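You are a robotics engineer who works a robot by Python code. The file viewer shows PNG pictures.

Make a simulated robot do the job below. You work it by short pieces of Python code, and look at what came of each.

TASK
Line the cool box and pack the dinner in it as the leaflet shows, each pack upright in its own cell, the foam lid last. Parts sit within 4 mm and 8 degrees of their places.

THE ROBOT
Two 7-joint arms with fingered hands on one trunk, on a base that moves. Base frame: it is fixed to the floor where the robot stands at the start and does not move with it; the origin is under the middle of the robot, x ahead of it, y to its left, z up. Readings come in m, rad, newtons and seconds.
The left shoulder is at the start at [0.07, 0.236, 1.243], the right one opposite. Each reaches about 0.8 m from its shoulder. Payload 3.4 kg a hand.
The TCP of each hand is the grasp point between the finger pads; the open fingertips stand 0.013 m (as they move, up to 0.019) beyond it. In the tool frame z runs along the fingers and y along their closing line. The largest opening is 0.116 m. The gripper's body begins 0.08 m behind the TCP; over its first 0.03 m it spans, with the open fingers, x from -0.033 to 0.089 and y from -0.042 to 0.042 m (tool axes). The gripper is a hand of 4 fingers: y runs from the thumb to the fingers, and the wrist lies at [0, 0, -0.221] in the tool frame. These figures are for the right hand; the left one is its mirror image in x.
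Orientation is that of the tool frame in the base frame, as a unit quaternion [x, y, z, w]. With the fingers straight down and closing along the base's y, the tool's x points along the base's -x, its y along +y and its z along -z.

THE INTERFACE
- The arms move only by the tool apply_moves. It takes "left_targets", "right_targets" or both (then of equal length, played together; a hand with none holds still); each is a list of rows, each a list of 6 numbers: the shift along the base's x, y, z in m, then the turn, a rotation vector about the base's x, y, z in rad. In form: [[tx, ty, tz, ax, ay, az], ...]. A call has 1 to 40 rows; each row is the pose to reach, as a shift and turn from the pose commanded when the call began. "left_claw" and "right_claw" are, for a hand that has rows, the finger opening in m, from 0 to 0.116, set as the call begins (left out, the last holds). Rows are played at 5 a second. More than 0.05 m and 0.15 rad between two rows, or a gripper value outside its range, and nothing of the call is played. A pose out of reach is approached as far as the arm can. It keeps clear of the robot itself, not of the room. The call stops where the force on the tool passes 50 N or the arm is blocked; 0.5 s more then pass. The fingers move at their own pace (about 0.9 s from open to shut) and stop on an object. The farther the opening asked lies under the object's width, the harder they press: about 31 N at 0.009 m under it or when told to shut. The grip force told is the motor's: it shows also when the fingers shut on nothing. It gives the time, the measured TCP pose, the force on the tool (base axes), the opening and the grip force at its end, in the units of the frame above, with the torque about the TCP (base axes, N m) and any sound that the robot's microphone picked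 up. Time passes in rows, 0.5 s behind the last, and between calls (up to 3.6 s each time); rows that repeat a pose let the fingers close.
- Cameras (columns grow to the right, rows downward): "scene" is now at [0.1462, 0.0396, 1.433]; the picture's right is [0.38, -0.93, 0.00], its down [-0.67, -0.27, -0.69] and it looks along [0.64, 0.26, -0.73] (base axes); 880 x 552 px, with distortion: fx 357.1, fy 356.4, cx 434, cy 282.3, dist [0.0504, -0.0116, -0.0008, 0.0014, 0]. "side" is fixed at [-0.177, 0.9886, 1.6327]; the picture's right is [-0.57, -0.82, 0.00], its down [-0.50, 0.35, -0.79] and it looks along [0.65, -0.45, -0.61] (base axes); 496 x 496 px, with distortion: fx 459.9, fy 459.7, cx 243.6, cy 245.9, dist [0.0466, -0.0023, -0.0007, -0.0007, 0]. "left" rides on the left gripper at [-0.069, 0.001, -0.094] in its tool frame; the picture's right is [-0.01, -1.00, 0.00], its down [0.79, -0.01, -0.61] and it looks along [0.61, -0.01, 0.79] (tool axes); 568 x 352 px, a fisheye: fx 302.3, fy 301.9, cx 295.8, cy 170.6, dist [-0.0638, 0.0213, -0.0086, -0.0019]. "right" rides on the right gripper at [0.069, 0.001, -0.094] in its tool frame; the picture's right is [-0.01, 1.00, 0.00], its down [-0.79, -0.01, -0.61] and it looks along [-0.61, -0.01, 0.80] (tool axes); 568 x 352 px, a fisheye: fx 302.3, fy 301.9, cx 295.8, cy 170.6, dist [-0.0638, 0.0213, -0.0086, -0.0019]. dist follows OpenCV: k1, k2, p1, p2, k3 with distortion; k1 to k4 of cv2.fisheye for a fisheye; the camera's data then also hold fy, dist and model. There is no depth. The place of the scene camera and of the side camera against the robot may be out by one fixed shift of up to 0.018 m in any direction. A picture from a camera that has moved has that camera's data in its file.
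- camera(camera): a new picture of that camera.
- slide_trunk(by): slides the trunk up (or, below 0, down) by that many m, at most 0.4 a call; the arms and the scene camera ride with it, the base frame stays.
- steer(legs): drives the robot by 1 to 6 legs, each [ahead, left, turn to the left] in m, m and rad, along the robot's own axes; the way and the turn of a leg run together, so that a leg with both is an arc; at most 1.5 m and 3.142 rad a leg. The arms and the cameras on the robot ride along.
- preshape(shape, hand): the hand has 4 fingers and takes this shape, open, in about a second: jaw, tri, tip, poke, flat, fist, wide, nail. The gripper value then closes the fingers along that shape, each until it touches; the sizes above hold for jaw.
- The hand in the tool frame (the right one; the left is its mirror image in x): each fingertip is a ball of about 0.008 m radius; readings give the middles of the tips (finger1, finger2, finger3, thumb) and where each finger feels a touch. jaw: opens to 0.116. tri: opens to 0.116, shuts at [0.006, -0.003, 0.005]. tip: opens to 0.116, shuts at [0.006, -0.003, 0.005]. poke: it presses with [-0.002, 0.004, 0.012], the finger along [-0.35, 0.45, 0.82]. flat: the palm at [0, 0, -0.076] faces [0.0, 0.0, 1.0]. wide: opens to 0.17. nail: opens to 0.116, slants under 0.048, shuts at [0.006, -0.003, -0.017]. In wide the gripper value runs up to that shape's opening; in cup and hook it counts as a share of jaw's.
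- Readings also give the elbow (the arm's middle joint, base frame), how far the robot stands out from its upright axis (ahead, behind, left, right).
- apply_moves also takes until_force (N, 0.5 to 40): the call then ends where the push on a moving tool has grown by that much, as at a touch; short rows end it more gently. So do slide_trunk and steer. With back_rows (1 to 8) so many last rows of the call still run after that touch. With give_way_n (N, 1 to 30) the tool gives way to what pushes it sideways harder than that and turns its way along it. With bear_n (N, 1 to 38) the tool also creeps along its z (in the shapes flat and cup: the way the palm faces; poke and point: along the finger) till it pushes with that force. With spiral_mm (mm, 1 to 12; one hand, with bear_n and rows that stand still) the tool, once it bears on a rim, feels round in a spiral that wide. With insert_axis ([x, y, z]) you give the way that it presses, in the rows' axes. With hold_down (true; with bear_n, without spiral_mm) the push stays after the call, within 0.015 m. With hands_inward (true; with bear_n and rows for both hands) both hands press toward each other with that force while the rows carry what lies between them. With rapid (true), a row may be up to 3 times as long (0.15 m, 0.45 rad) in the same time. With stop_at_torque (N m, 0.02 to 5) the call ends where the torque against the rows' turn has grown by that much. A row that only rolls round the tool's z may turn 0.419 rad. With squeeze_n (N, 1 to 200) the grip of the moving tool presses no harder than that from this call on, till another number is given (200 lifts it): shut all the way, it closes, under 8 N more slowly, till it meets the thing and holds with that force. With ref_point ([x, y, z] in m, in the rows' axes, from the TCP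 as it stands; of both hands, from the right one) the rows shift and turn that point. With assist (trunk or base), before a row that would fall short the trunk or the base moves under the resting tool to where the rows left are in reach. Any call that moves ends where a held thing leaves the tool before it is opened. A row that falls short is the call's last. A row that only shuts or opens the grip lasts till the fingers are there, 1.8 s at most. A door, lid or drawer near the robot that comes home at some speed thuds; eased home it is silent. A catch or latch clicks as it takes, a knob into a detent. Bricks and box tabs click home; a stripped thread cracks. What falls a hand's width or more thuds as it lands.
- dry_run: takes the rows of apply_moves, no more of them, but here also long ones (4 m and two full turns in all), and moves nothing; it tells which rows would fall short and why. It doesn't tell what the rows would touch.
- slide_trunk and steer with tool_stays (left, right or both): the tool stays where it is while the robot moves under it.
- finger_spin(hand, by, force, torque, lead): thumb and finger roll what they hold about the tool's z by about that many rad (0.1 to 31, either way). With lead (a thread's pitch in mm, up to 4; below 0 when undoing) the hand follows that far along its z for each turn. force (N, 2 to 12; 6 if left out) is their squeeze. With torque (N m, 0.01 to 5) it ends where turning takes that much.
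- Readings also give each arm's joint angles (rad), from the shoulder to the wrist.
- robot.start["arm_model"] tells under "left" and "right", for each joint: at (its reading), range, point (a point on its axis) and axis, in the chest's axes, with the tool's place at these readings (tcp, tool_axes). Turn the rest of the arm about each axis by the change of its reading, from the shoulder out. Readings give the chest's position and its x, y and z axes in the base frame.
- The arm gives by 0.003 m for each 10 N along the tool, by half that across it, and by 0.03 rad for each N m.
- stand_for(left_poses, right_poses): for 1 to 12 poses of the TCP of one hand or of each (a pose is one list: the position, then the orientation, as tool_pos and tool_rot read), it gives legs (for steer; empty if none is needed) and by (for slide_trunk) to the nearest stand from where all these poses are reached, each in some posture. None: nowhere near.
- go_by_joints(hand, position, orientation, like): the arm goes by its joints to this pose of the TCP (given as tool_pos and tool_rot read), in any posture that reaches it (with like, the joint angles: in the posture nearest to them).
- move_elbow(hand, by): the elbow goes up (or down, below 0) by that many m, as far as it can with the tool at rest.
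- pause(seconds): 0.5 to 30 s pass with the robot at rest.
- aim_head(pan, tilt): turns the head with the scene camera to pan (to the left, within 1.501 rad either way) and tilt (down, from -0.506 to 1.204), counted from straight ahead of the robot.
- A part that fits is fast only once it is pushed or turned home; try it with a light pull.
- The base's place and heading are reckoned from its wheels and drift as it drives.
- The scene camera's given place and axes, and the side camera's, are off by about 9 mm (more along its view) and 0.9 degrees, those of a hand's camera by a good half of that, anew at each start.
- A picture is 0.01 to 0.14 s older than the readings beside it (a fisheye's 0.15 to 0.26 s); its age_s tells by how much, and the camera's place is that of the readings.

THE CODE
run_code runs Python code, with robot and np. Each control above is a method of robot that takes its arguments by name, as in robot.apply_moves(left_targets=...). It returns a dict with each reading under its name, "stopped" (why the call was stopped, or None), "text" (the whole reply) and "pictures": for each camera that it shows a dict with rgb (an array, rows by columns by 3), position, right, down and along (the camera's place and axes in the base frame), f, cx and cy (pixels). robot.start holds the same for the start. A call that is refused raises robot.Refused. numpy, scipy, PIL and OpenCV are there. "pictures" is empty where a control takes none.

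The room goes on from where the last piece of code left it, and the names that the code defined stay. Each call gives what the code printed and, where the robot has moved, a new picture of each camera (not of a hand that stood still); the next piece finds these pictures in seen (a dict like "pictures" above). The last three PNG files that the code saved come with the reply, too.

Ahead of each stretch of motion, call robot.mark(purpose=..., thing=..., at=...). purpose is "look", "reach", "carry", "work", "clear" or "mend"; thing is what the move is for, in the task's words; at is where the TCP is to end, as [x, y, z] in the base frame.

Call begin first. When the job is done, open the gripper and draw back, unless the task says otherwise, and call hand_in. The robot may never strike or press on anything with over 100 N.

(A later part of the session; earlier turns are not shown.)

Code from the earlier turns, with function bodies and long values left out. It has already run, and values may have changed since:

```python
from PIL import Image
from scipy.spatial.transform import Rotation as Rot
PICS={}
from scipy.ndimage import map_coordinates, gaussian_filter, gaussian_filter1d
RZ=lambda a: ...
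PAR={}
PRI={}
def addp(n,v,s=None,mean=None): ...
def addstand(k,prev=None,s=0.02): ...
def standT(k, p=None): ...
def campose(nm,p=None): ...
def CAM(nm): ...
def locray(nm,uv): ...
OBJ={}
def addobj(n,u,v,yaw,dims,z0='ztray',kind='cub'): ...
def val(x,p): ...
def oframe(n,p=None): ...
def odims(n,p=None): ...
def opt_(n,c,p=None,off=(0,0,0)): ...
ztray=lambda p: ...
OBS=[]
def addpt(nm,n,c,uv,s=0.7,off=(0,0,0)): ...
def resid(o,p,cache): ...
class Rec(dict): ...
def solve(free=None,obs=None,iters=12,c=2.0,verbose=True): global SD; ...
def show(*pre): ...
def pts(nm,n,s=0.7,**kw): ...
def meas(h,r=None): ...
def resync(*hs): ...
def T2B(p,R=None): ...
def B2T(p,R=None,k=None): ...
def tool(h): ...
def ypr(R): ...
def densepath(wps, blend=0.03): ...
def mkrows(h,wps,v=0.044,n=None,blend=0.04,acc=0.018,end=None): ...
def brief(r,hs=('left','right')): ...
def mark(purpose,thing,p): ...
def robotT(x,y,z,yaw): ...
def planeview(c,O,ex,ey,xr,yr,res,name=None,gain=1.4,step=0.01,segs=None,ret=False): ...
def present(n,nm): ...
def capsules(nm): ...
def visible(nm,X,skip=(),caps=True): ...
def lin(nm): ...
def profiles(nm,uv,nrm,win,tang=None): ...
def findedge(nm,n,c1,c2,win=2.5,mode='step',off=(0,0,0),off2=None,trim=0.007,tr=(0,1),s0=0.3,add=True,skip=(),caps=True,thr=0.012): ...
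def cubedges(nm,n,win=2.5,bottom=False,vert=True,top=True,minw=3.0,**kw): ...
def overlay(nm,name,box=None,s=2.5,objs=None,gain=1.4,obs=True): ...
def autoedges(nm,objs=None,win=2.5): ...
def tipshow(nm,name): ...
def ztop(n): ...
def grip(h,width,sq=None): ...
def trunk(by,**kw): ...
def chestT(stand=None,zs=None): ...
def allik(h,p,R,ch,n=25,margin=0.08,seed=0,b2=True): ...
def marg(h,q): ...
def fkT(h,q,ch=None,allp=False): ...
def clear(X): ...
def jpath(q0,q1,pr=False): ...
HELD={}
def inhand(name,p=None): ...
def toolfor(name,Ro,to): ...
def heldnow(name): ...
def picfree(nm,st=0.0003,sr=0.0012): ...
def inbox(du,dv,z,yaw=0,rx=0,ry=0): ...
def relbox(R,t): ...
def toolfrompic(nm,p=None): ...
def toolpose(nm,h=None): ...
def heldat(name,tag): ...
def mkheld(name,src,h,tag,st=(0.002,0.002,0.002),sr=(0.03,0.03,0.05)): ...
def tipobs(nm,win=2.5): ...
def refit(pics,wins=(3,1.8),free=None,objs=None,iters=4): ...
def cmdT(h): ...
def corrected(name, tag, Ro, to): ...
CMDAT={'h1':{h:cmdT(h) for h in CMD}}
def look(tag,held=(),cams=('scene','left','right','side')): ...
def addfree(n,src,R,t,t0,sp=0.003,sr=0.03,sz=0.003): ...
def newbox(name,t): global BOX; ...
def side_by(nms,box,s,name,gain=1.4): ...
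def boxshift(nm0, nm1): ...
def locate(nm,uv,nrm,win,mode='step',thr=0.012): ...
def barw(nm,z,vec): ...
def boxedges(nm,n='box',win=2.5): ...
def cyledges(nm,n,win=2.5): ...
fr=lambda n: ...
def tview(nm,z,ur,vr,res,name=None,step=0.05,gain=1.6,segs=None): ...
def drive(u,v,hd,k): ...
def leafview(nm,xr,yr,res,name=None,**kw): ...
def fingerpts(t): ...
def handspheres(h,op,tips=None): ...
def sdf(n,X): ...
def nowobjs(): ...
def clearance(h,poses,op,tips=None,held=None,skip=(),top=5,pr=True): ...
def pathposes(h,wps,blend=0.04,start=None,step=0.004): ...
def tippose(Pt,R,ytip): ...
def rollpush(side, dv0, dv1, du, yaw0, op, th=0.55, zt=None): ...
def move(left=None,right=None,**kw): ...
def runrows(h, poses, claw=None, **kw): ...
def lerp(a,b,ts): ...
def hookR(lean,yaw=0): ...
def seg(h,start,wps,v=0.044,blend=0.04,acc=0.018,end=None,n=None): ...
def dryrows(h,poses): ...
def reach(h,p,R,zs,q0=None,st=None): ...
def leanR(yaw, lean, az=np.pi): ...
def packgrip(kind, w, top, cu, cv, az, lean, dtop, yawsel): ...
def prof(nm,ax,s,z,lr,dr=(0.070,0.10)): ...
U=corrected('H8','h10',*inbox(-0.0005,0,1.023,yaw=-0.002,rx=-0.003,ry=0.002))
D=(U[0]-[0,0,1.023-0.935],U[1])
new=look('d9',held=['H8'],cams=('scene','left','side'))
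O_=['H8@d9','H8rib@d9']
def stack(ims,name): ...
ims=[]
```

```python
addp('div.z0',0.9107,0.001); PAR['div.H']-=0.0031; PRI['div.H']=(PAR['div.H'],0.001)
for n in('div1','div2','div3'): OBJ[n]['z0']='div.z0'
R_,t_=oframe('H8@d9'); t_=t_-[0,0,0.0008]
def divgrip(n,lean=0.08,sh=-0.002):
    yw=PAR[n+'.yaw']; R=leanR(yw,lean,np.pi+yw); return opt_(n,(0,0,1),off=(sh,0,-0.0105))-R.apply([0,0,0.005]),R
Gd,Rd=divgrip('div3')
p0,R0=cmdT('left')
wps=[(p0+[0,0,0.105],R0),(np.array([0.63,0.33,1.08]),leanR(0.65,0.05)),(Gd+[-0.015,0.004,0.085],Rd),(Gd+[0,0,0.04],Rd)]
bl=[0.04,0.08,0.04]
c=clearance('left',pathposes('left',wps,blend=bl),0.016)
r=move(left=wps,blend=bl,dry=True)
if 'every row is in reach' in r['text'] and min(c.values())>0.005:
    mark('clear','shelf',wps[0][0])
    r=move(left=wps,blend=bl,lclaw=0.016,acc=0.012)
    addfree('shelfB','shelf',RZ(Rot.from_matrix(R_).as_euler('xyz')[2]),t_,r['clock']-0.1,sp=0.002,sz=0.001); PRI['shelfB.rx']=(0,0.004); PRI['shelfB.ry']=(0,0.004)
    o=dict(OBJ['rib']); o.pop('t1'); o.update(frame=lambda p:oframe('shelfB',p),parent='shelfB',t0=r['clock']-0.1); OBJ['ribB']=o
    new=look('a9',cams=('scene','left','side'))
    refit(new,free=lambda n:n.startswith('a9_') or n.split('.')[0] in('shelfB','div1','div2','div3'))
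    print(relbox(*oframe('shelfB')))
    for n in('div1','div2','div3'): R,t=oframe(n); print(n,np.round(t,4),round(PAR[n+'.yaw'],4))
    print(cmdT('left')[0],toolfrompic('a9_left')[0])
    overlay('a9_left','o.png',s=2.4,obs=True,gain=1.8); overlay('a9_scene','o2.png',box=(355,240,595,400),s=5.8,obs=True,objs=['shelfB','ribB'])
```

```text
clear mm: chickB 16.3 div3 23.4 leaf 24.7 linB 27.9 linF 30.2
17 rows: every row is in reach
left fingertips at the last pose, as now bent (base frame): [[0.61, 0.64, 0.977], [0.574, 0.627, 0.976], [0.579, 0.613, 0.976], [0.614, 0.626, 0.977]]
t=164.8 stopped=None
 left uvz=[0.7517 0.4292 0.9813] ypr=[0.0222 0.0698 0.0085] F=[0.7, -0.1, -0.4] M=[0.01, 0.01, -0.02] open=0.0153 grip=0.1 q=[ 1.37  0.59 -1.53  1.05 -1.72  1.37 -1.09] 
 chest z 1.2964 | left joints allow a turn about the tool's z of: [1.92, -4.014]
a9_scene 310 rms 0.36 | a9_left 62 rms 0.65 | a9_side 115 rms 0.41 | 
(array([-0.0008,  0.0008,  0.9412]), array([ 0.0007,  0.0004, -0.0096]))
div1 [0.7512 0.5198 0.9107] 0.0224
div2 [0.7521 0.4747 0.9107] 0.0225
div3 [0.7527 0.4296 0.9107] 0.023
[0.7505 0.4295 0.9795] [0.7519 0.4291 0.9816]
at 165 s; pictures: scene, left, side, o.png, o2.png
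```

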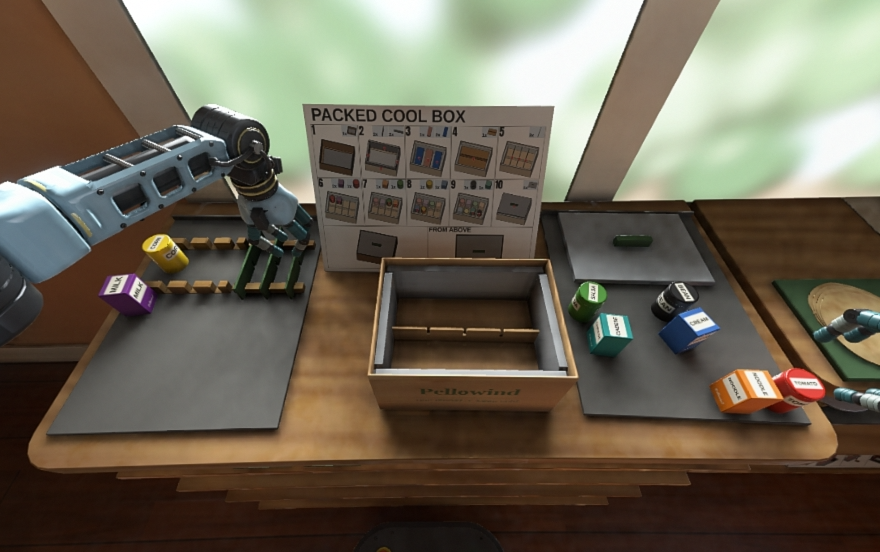

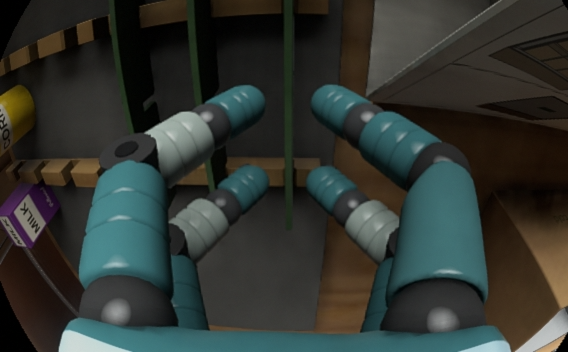

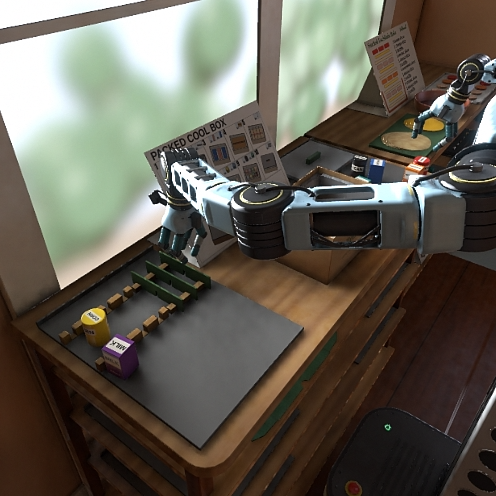

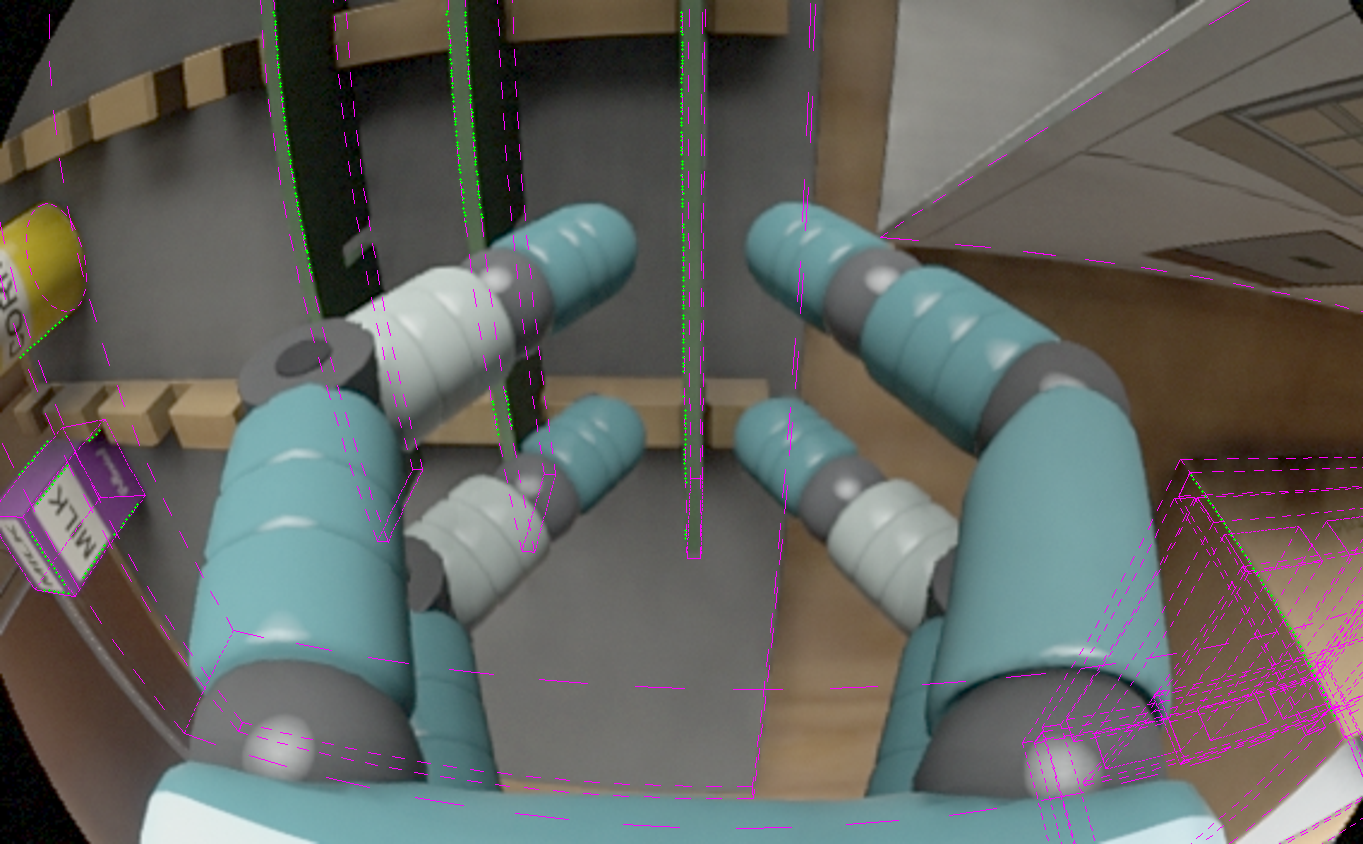

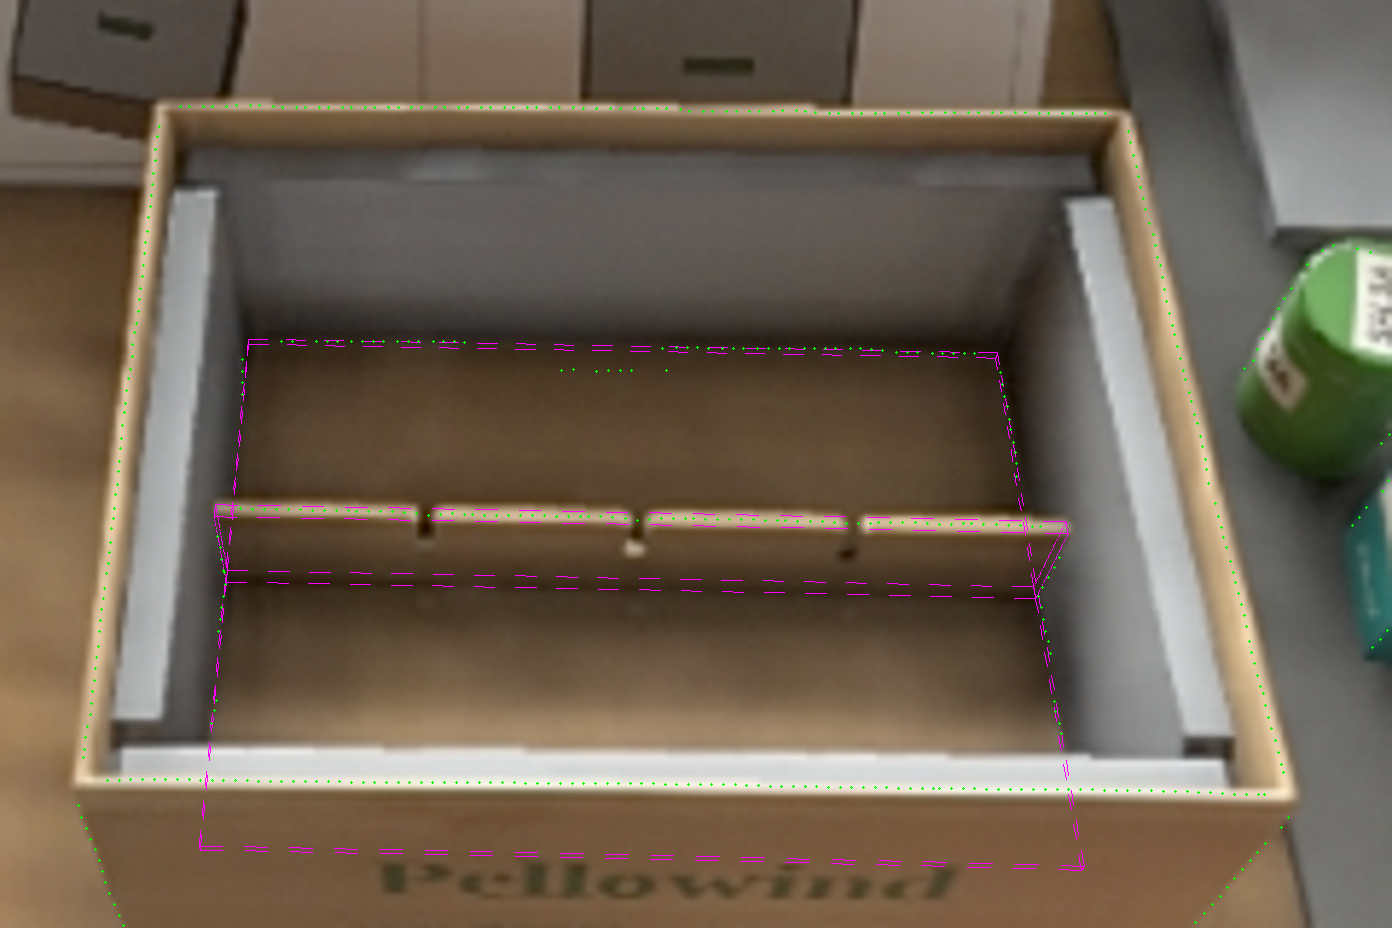

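```python
for n in('iceL','iceR','chickB','floor'): OBJ[n]['noedge']=True
print([(H,round(PAR[H+'.az'],3)) for H in HELD])
def aim(h,tag,p,R,k=1.0):
    pa,Ra=toolfrompic(tag+'_'+h); pc,Rc=CMDAT[tag][h]
    return np.array(p)+k*(pc-pa),R
def pick(h,H,src,tag,G,R,sq,thing,via=(),claw=None,sr=(0.03,0.03,0.05),v=0.025):
    g=aim(h,tag,G,R); mark('reach',thing,G)
    r=move(**{h:list(via)+[g],h[0]+'claw':claw},v=v,acc=0.012,end=0.007,blend=0.015)
    if r['stopped'] or np.linalg.norm(r[h+'_ft_force'])>3: print('!!! stopped/contact'); return None
    new=look('g'+H,cams=(h,)); refit(new,free=lambda n:n.startswith('g'+H+'_'))
    mkheld(H,src,h,'g'+H,sr=sr); t1=r['clock']+0.1
    r=grip(h,0.0,sq); OBJ[src]['t1']=t1
    for s_,o in OBJ.items():
        if o.get('parent')==src: o['t1']=t1
    return r
Gd,Rd=divgrip('div3'); Rd=Rot.from_euler('z',-0.02)*Rd
r=pick('left','H9','div3','a9',Gd,Rd,16,'first divider',sr=(0.05,0.02,0.04))
new=look('q9',held=['H9'],cams=('scene','left','side'))
refit(new,wins=(4,2.5,1.8),free=lambda n:n.startswith('q9_') or n.startswith('H9.'))
print([ (k,round(PAR[k],4)) for k in PAR if k.startswith('H9.')],HELD['H9']['tcp']); print(np.round(oframe('H9@q9')[1],4))
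overlay('q9_left','o.png',s=2.4,obs=True,gain=1.8)
```

```text
[('H1', np.float64(-0.036)), ('H2', np.float64(0.0)), ('H3', np.float64(-0.013)), ('H4', np.float64(0.027)), ('H5', np.float64(0.003)), ('H6', np.float64(-0.029)), ('H7', np.float64(0.002)), ('H8', np.float64(0.032))]
t=166.1 stopped=None
 left uvz=[0.7499 0.4283 0.9375] ypr=[0.0021 0.0797 0.0063] F=[-0.2, -0.2, -0.4] M=[0.02, 0.0, -0.02] open=0.0153 grip=0.1 q=[ 1.3   0.56 -1.54  1.   -1.74  1.28 -1.12] 
 chest z 1.2964 | left joints allow a turn about the tool's z of: [1.745, -4.189]
gH9_left 32 rms 1.16 | 
t=167.3 stopped=None
 left uvz=[0.7498 0.4287 0.9377] ypr=[0.0021 0.0797 0.0063] F=[0.9, 0.1, 0.1] M=[-0.03, -0.02, 0.02] open=0.0000 grip=15.9 q=[ 1.3   0.56 -1.54  1.   -1.74  1.28 -1.12] 
 chest z 1.2964 | left_mean force: [0.24, 0.17, 0.09] ; left_touch: [[-0.019, 0.0027, 0.0053], [0.0181, 0.0016, 0.0038], [0.0189, -0.0014, 0.0044], [-0.0188, -0.0006, 0.0044]] ; right_mean force: [-0.18, -0.07, 0.27] ; left joints allow a turn about the tool's z of: [1.745, -4.189]
 tips [[-0.0189, 0.0074, 0.0047], [0.0192, 0.0064, 0.0039], [0.0196, -0.007, 0.0043], [-0.0201, -0.0051, 0.0038]]
q9_scene 278 rms 0.39 | q9_left 32 rms 0.39 | q9_side 126 rms 0.42 | 
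[('H9.dx', np.float64(-0.0)), ('H9.ax', np.float64(-0.0057)), ('H9.dy', np.float64(0.0014)), ('H9.ay', np.float64(0.0081)), ('H9.dz', np.float64(-0.0004)), ('H9.az', np.float64(-0.0074))] [-0.0025 -0.0023  0.0265]
[0.7521 0.4294 0.9115]
at 167 s; pictures: scene, left, side, o.png
```

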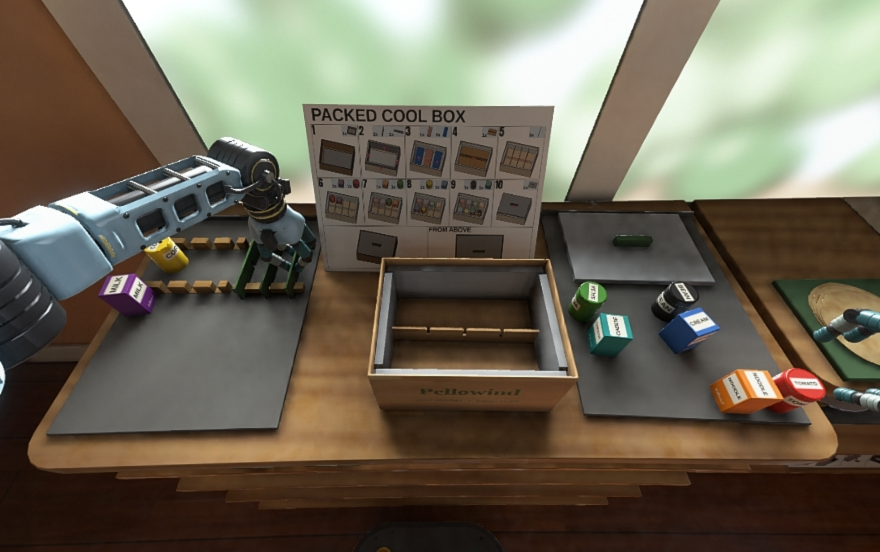

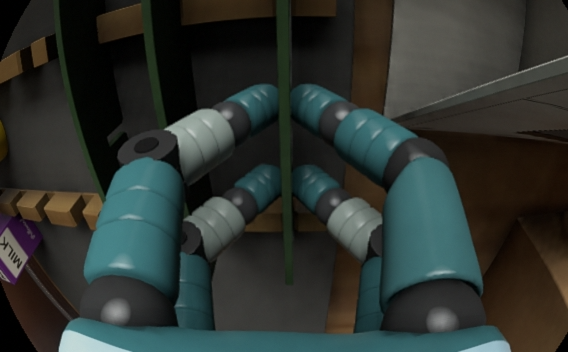

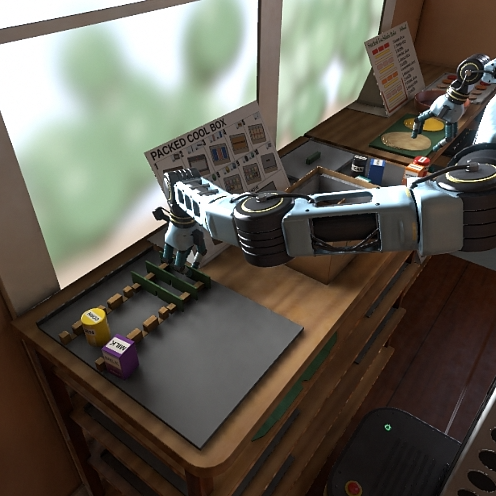

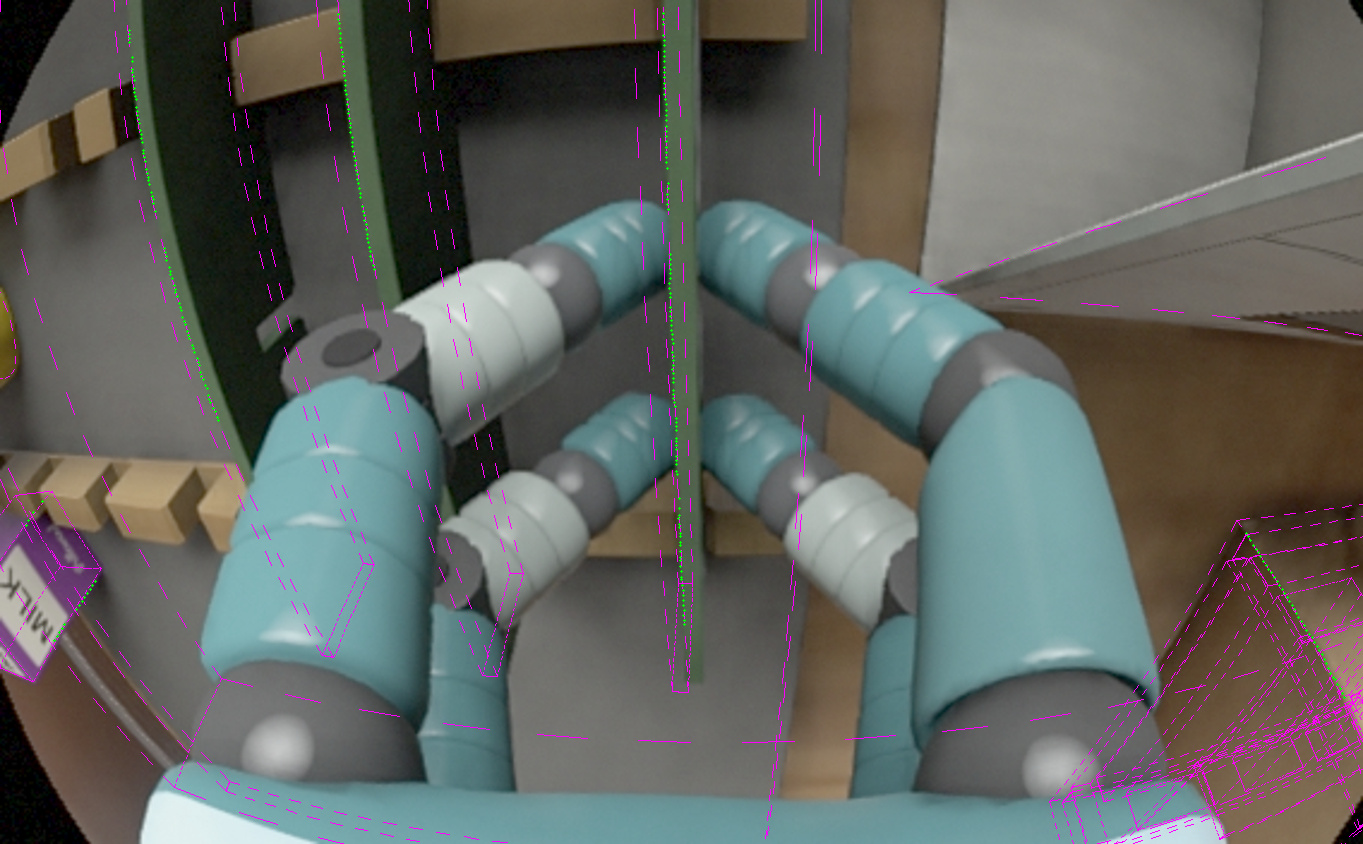

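```python
_GR={}
def green(nm):
    if nm not in _GR:
        I=(PICS[nm]['rgb']/255.)**2.2; _GR[nm]=I[...,1]-0.5*(I[...,0]+I[...,2])
    return _GR[nm]
if '_locate2' not in globals(): _locate2=locate
def locate(nm,uv,nrm,win,mode='step',thr=0.012):
    if not(isinstance(mode,tuple) and mode[0]=='gbar'): return _locate2(nm,uv,nrm,win,mode,thr)
    wp=mode[1](uv,nrm); W=win+np.ceil(wp.max()/2)+3; s=np.arange(-W,W+.01,0.25); I=green(nm); pr=0
    for a in(-1,0,1):
        q=uv[:,None,:]+s[None,:,None]*nrm[:,None,:]+a*np.c_[-nrm[:,1],nrm[:,0]][:,None,:]; pr=pr+map_coordinates(I,[q[...,1],q[...,0]],order=1,mode='nearest')/3
    g=gaussian_filter1d(pr,3.5,axis=1,order=1)*4; off=np.full(len(uv),np.nan); stg=np.zeros(len(uv)); ss=np.arange(-win,win+.01,0.1)
    for i in range(len(uv)):
        a=np.sqrt(np.maximum(np.interp(ss-wp[i]/2,s,g[i]),0)*np.maximum(-np.interp(ss+wp[i]/2,s,g[i]),0)); j=np.argmax(a)
        if 0<j<len(ss)-1 and a[j]>0.0008: off[i]=ss[j]; stg[i]=a[j]
    return off,stg
def divedges(nm,n,win):
    R,t=oframe(n); d=odims(n); c=CAM(nm); hand=PICS[nm]['cam'] in('left','right')
    findedge(nm,n,(-1,0,1),(1,0,1),win*(2.5 if hand else 1),('gbar',barw(nm,t[2]+d[2],R[:,1]*0.004)),s0=0.3)
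    cl=(c['position']-t)@R
    for s in(-1,1):
        # far end of the top face (seen against the background)
        if s*cl[0]>d[0]/2-0.01 or abs(cl[1])>0.6*cl[2]: continue
        E=opt_(n,(s,0,1)); ok,uv=visible(nm,np.array([E,E-s*R[:,0]*0.006]),skip=(n,))
        if not ok.all(): continue
        tg=uv[0]-uv[1]; tg/=np.linalg.norm(tg); nr=np.array([-tg[1],tg[0]]); w=win*(2 if hand else 1); ss=np.arange(-w-3,w+3.01,0.25)
        pr=sum(map_coordinates(green(nm),[uv[0][1]+ss*tg[1]+a*nr[1],uv[0][0]+ss*tg[0]+a*nr[0]],order=1) for a in((-1,0,1) if hand else(-.4,0,.4)))/3
        g=-gaussian_filter1d(pr,3.5,order=1)*4; g[np.abs(ss)>w]=0; j=np.argmax(g)
        if g[j]>0.0015 and abs(ss[j])<w-0.3:
            q=uv[0]+ss[j]*tg; Q=np.array([q-nr*0.5,q+nr*0.5])
            OBS.append(dict(t='edge',pic=nm,obj=n,c=(s,-1,1),c2=(s,1,1),off=(0,0,0),off2=(0,0,0),d=locray(nm,Q),s=0.7,uv=Q,auto=True))
if '_autoedges' not in globals(): _autoedges=autoedges
def autoedges(nm,objs=None,win=2.5):
    objs=objs or [n for n in OBJ if present(n,nm)]
    dv=[n for n in objs if OBJ[n]['dims'][0]=='div.L']; rest=[n for n in objs if n not in dv]
    if rest: _autoedges(nm,rest,win)
    OBS[:]=[o for o in OBS if not(o.get('auto') and o['pic']==nm and o['obj'] in dv)]
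    for n in dv:
        if not OBJ[n].get('noedge'): divedges(nm,n,win)
for t in('gH9_left','q9_left'):
    for k in PAR:
        if k.startswith(t): PAR[k]=PAR[k.replace(t,'a9_left')]
for k in PAR:
    if k.startswith('H9.'): PAR[k]=0
for t in('a9_left','gH9_left','q9_left'):
    for a in 'xyz': PRI[f'{t}.t{a}']=(0,0.0012); PRI[f'{t}.r{a}']=(0,0.0025)
refit(['a9_left','a9_scene','a9_side','gH9_left','a8_left','c8_left','a8_scene'],wins=(3,1.8),free=lambda n:n.startswith('a9_') or n.startswith('gH9_') or n.split('.')[0] in('div1','div2','div3') or n=='div.L')
for n in('div1','div2','div3'): R,t=oframe(n); print(n,np.round(t,4),round(PAR[n+'.yaw'],4),odims(n))
mkheld('H9','div3','left','gH9',sr=(0.05,0.02,0.04))
refit(['q9_left','q9_scene','q9_side'],wins=(3,2.5,1.8),free=lambda n:n.startswith('q9_') or n.startswith('H9.'))
print([ (k,round(PAR[k],4)) for k in PAR if k.startswith('H9.')],HELD['H9']['tcp']); print(np.round(oframe('H9@q9')[1],4))
for t in('a9_left','gH9_left','q9_left'): print(t,[(k[-2:],round(PAR[k],4)) for k in PAR if k.startswith(t)],toolfrompic(t)[0])
overlay('q9_left','o.png',s=2.4,obs=True,gain=1.8); overlay('a9_left','o2.png',s=2.4,obs=True,gain=1.8)
```

```text
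a9_left 58 rms 0.71 | a9_scene 309 rms 0.36 | a9_side 109 rms 0.40 | gH9_left 36 rms 0.34 | a8_left 48 rms 0.23 | c8_left 62 rms 0.35 | a8_scene 268 rms 0.36 | 
div1 [0.7511 0.5198 0.9107] 0.0232 [0.1578 0.0037 0.0343]
div2 [0.7523 0.4748 0.9107] 0.0222 [0.1578 0.0037 0.0343]
div3 [0.7531 0.4296 0.9107] 0.023 [0.1578 0.0037 0.0343]
q9_left 32 rms 0.34 | q9_scene 271 rms 0.39 | q9_side 121 rms 0.41 | 
[('H9.dx', np.float64(0.0002)), ('H9.ax', np.float64(0.0025)), ('H9.dy', np.float64(-0.0006)), ('H9.ay', np.float64(0.0009)), ('H9.dz', np.float64(0.0009)), ('H9.az', np.float64(-0.0074))] [-0.003  -0.0008  0.0288]
[0.7536 0.4292 0.9112]
a9_left [('tx', np.float64(-0.0018)), ('rx', np.float64(0.0013)), ('ty', np.float64(-0.0)), ('ry', np.float64(0.0059)), ('tz', np.float64(-0.0009)), ('rz', np.float64(-0.0011))] [0.7519 0.4291 0.9822]
gH9_left [('tx', np.float64(-0.0021)), ('rx', np.float64(-0.0001)), ('ty', np.float64(0.0013)), ('ry', np.float64(0.0019)), ('tz', np.float64(-0.0006)), ('rz', np.float64(-0.0034))] [0.7501 0.4287 0.9395]
q9_left [('tx', np.float64(-0.0019)), ('rx', np.float64(0.0005)), ('ty', np.float64(0.0008)), ('ry', np.float64(0.0017)), ('tz', np.float64(-0.0003)), ('rz', np.float64(-0.0035))] [0.7503 0.4289 0.939 ]
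at 167 s; pictures: o.png, o2.png
```

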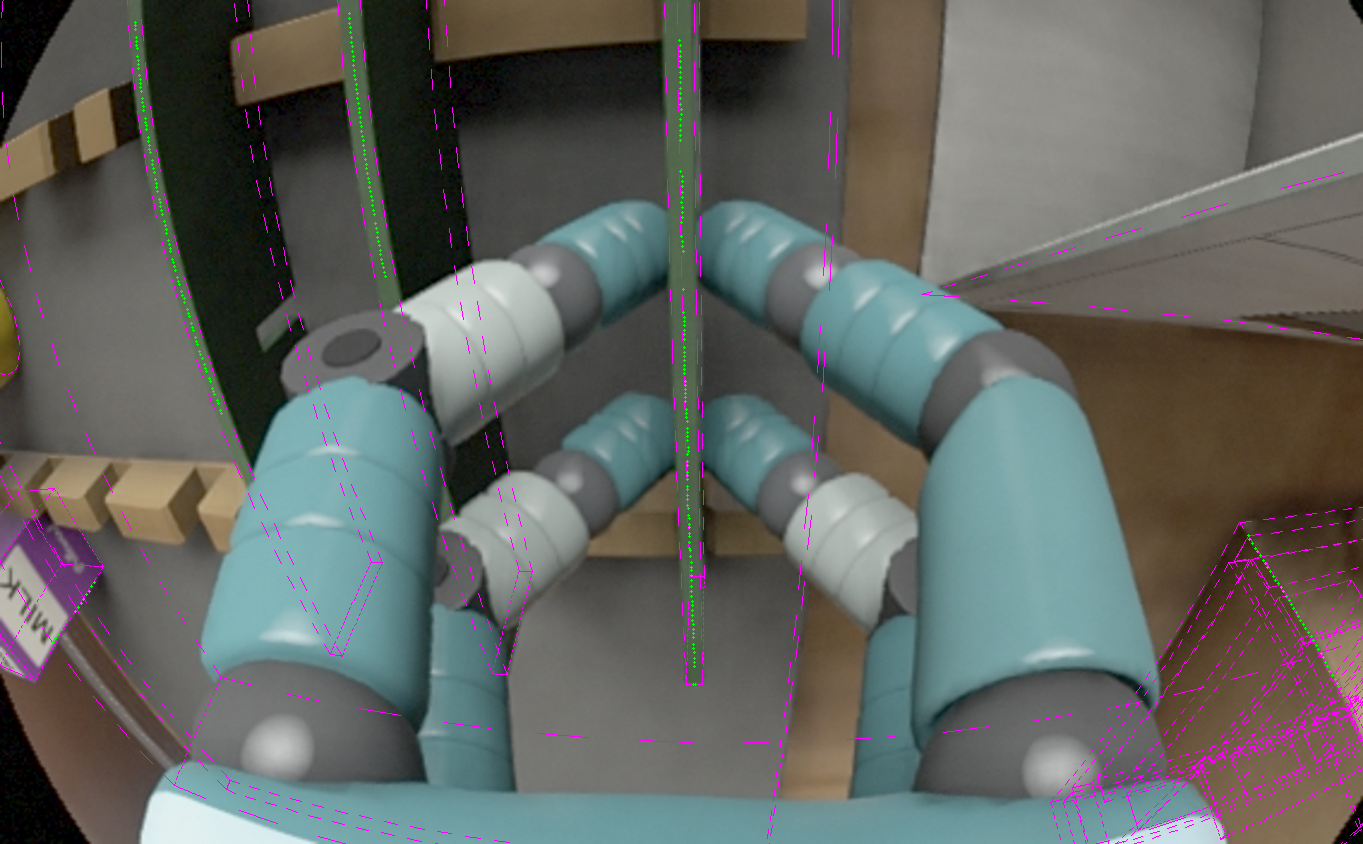

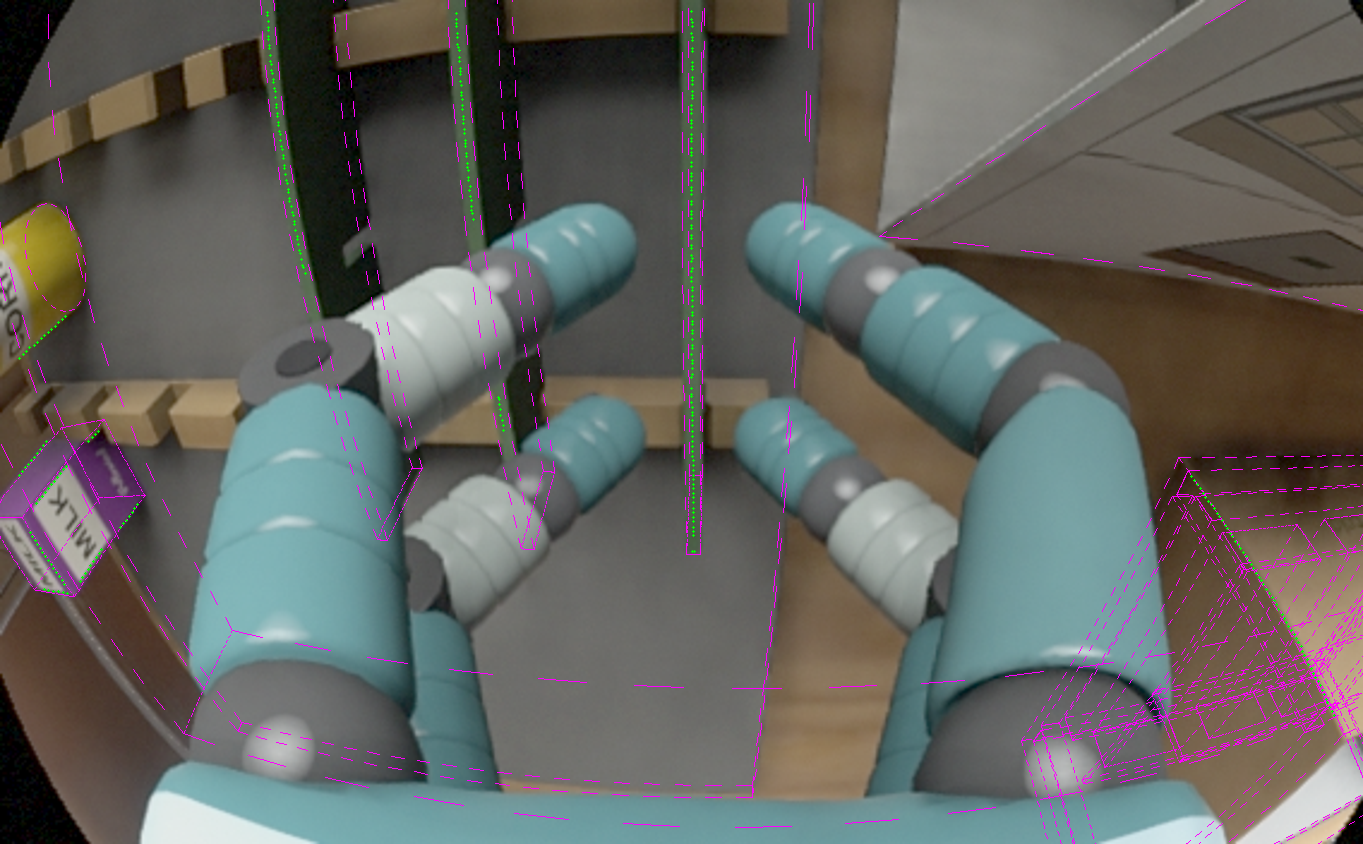

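```python
def onshelf(dv,z,du=0):
    R,t=oframe('shelfB'); yw=Rot.from_matrix(R).as_euler('xyz')[2]; p=t+RZ(yw)@[du,dv,0]; p[2]=z; return RZ(yw),p
PITCH=0.0582
def divcarry(H,dv,z,off=(0,0,0)):
    Hp=toolfor(H,*onshelf(dv,z)); Hp=(Hp[0]+off,Hp[1]); p0,R0=cmdT('left')
    zt=1.052+Hp[0][2]-z
    return [(p0+[0,0,0.045],R0),(np.array([0.65,p0[1]-0.03,zt+0.005]),Hp[1]),(np.array([Hp[0][0],Hp[0][1]+0.08,zt+0.005]),Hp[1]),(np.array([Hp[0][0],Hp[0][1],zt-0.003]),Hp[1]),Hp],[0.025,0.08,0.05,0.015]
wps,bl=divcarry('H9',-PITCH,1.026,off=(0,0.003,0))
c=clearance('left',pathposes('left',wps,blend=bl),0.002,held='H9',top=8)
r=move(left=wps,blend=bl,dry=True)
if 'every row is in reach' in r['text']:
    mark('carry','first divider',toolfor('H9',*onshelf(-PITCH,0.9445))[0])
    r=move(left=wps,blend=bl,acc=0.012)
    new=look('h11',held=['H9'],cams=('scene','left','side'))
    for a in 'xyz': PRI[f'h11_left.t{a}']=(0,0.0012); PRI[f'h11_left.r{a}']=(0,0.0025)
    refit(new,wins=(3,2.5,1.8),free=lambda n:n.startswith('h11_') or n.startswith('H9.'))
    print([ (k,round(PAR[k],4)) for k in PAR if k.startswith('H9.')]); print(relbox(*oframe('H9@h11')),relbox(*onshelf(-PITCH,1.026)))
    print(CMDAT['h11']['left'][0],toolfrompic('h11_left')[0])
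    O_=['H9@h11','ribB','shelfB','box']
    overlay('h11_left','o.png',s=2.4,obs=True,objs=O_,gain=1.8); overlay('h11_scene','o2.png',box=(355,240,595,400),s=5.8,obs=True,objs=O_,gain=1.8)
```

```text
clear mm: *tray 2.0 *trL 2.0 *linF 6.9 div2 7.7 *linB 7.9 leaf 11.4 tray 15.4 trL 15.4
15 rows: every row is in reach
left fingertips at the last pose, as now bent (base frame): [[0.549, 0.226, 1.052], [0.513, 0.215, 1.05], [0.517, 0.201, 1.05], [0.553, 0.213, 1.053]]
t=171.0 stopped=None
 left uvz=[0.5706 0.0517 1.0548] ypr=[-0.0223  0.0755  0.004 ] F=[-0.8, 0.0, 0.4] M=[0.02, -0.04, -0.02] open=0.0000 grip=15.9 q=[ 1.49 -0.1  -1.56  1.35 -1.74  1.57 -0.16] 
 chest z 1.3000 | left_touch: [[-0.0184, 0.0025, 0.0053], [0.0192, 0.0023, 0.0042], [0.0187, -0.0023, 0.0049], [-0.0188, -0.0013, 0.0035]] ; left joints allow a turn about the tool's z of: [2.793, -3.142]
h11_scene 237 rms 0.38 | h11_left 102 rms 0.66 | h11_side 108 rms 0.32 | 
[('H9.dx', np.float64(-0.0004)), ('H9.ax', np.float64(0.003)), ('H9.dy', np.float64(-0.0003)), ('H9.ay', np.float64(0.0033)), ('H9.dz', np.float64(0.0007)), ('H9.az', np.float64(-0.0067))]
(array([-0.0018, -0.0568,  1.0279]), array([ 0.0044,  0.005 , -0.0132])) (array([-0.0013, -0.0574,  1.026 ]), array([ 0.    ,  0.    , -0.0096]))
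[0.5707 0.0541 1.0538] [0.571  0.0513 1.056 ]
at 171 s; pictures: scene, left, side, o.png, o2.png
```

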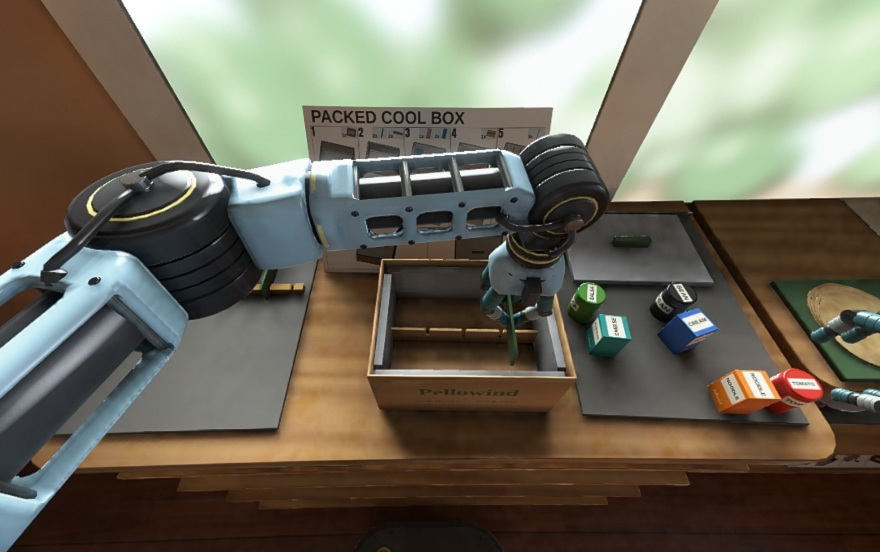

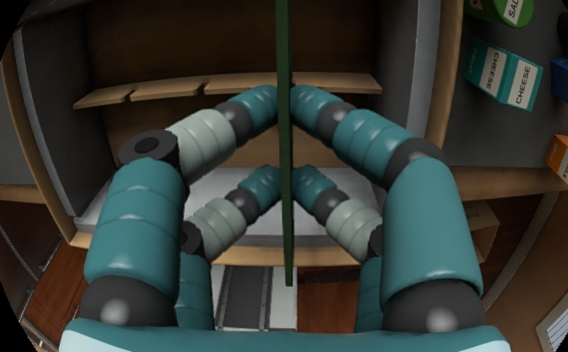

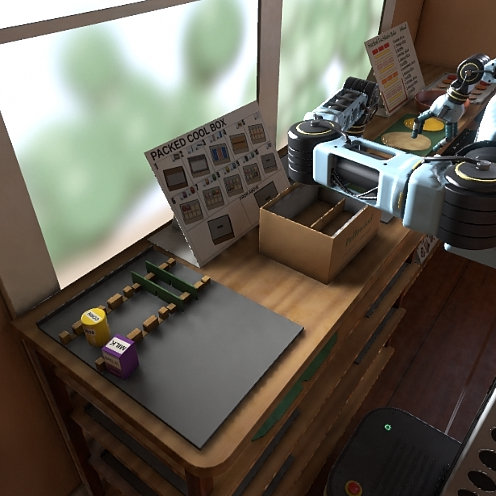

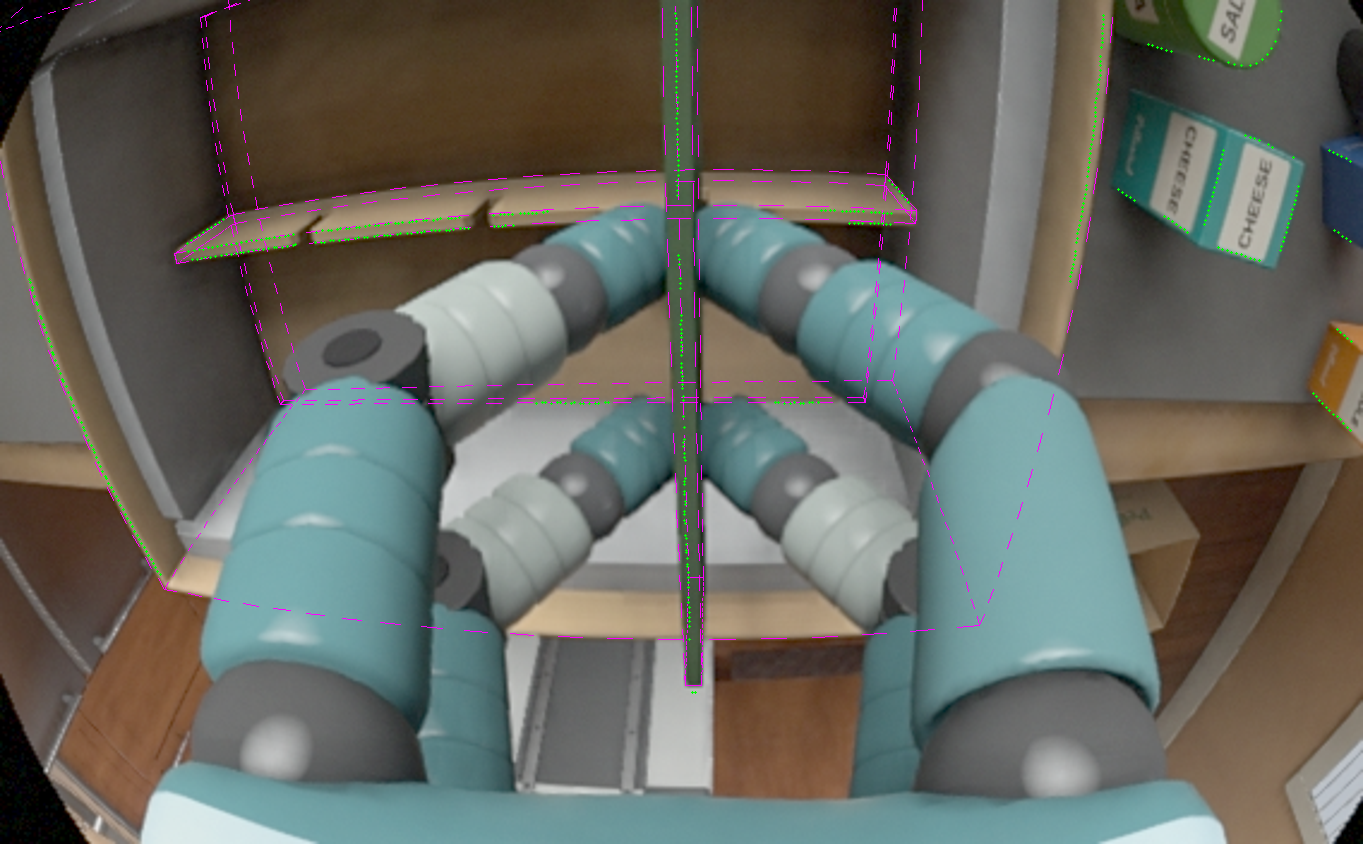

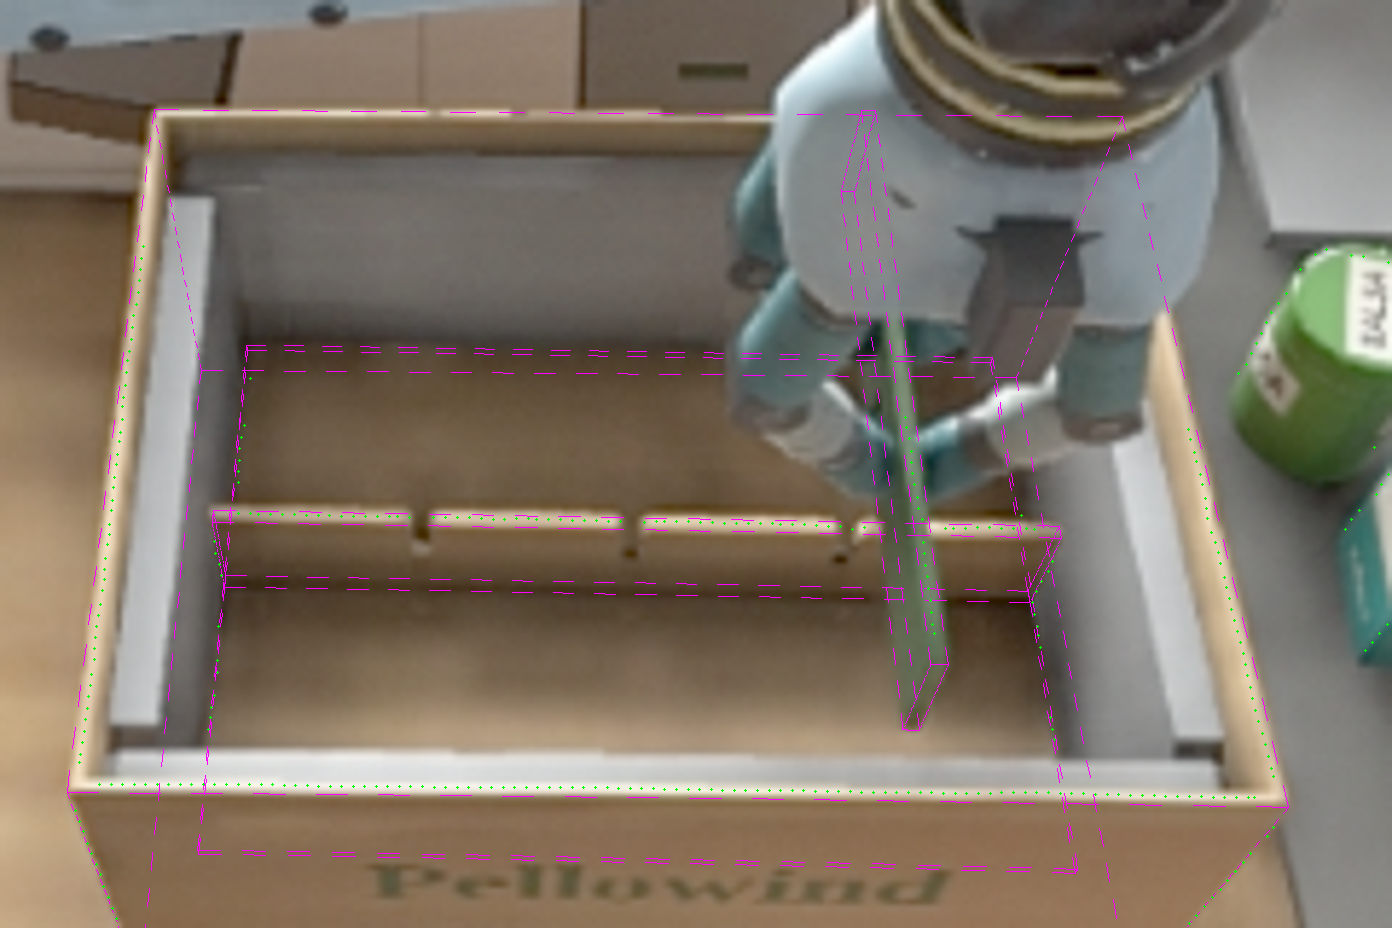

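```python
def dropends(nm): OBS[:]=[o for o in OBS if not(o['pic']==nm and o['t']=='edge' and len(o['d'])==2 and OBJ[o['obj']]['dims'][0]=='div.L' and np.abs(o['res']).max()>1.2)]
dropends('h11_left')
P2=['h11_left','h11_scene','h11_side','a9_scene','q9_scene','q9_left']
solve(free=lambda n:n.startswith('h11_') or n.startswith('H9.') or n.startswith('shelfB.'),obs=[o for o in OBS if o['pic'] in P2],iters=4)
print(relbox(*oframe('shelfB')),relbox(*oframe('H9@h11')),ztop('ribB'))
U=corrected('H9','h11',*onshelf(-PITCH,ztop('ribB')+0.004))
clearance('left',pathposes('left',[U,(U[0]-[0,0,0.039],U[1])]),0.014,held='H9',top=8)
r=move(left=[(U[0]+[0,0,0.038],U[1]),U],v=0.018,acc=0.008,blend=0.002)
new=look('h12',held=['H9'],cams=('scene','left'))
for a in 'xyz': PRI[f'h12_left.t{a}']=(0,0.0012); PRI[f'h12_left.r{a}']=(0,0.0025)
refit(new,wins=(3,1.8),free=lambda n:n.startswith('h12_') or n.startswith('H9.'))
def relshelf(n):
    R,t=oframe(n); Rs,ts=onshelf(0,0); return np.round(Rs.T@(t-ts),4),np.round(Rot.from_matrix(Rs.T@R).as_euler('xyz'),4)
print(relshelf('H9@h12'))
O_=['H9@h12','ribB','shelfB']
overlay('h12_left','o.png',s=2.4,obs=True,objs=O_,gain=1.8); overlay('h12_scene','o2.png',box=(440,280,570,380),s=10,obs=True,objs=O_,gain=1.8)
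```

```text
a9_scene 309 rms 0.36 med 0.18 | h11_left 100 rms 0.42 med 0.27 | h11_scene 237 rms 0.38 med 0.18 | h11_side 108 rms 0.32 med 0.22 | q9_left 32 rms 0.48 med 0.26 | q9_scene 271 rms 0.39 med 0.18 | 
(array([-0.0012,  0.0009,  0.9417]), array([ 0.0009, -0.001 , -0.013 ])) (array([-0.0017, -0.0567,  1.028 ]), array([ 0.0026,  0.004 , -0.0123])) 0.979889823842547
  clear mm: *ribB -1.8 *shelfB -1.0 *linF 2.7 *iceR 3.7 ribB 3.9 *linB 5.6 linR 10.1 shelfB 11.6
t=172.3 stopped=None
 left uvz=[0.5696 0.0516 1.0105] ypr=[-0.0223  0.0755  0.004 ] F=[0.5, 0.2, 0.5] M=[0.01, 0.03, 0.0] open=0.0000 grip=15.5 q=[ 1.42 -0.11 -1.62  1.32 -1.78  1.49 -0.16] 
 chest z 1.3000 | left_touch: [[-0.0188, 0.0026, 0.005], [0.02, 0.0028, 0.0034], [0.0184, -0.0026, 0.0037], [-0.0187, -0.0009, 0.0042]] ; left joints allow a turn about the tool's z of: [2.793, -3.491]
h12_scene 237 rms 0.36 | h12_left 43 rms 0.64 | 
(array([ 0.0006, -0.0571,  0.9849]), array([0.0046, 0.0078, 0.0014]))
at 172 s; pictures: scene, left, side, o.png, o2.png
```

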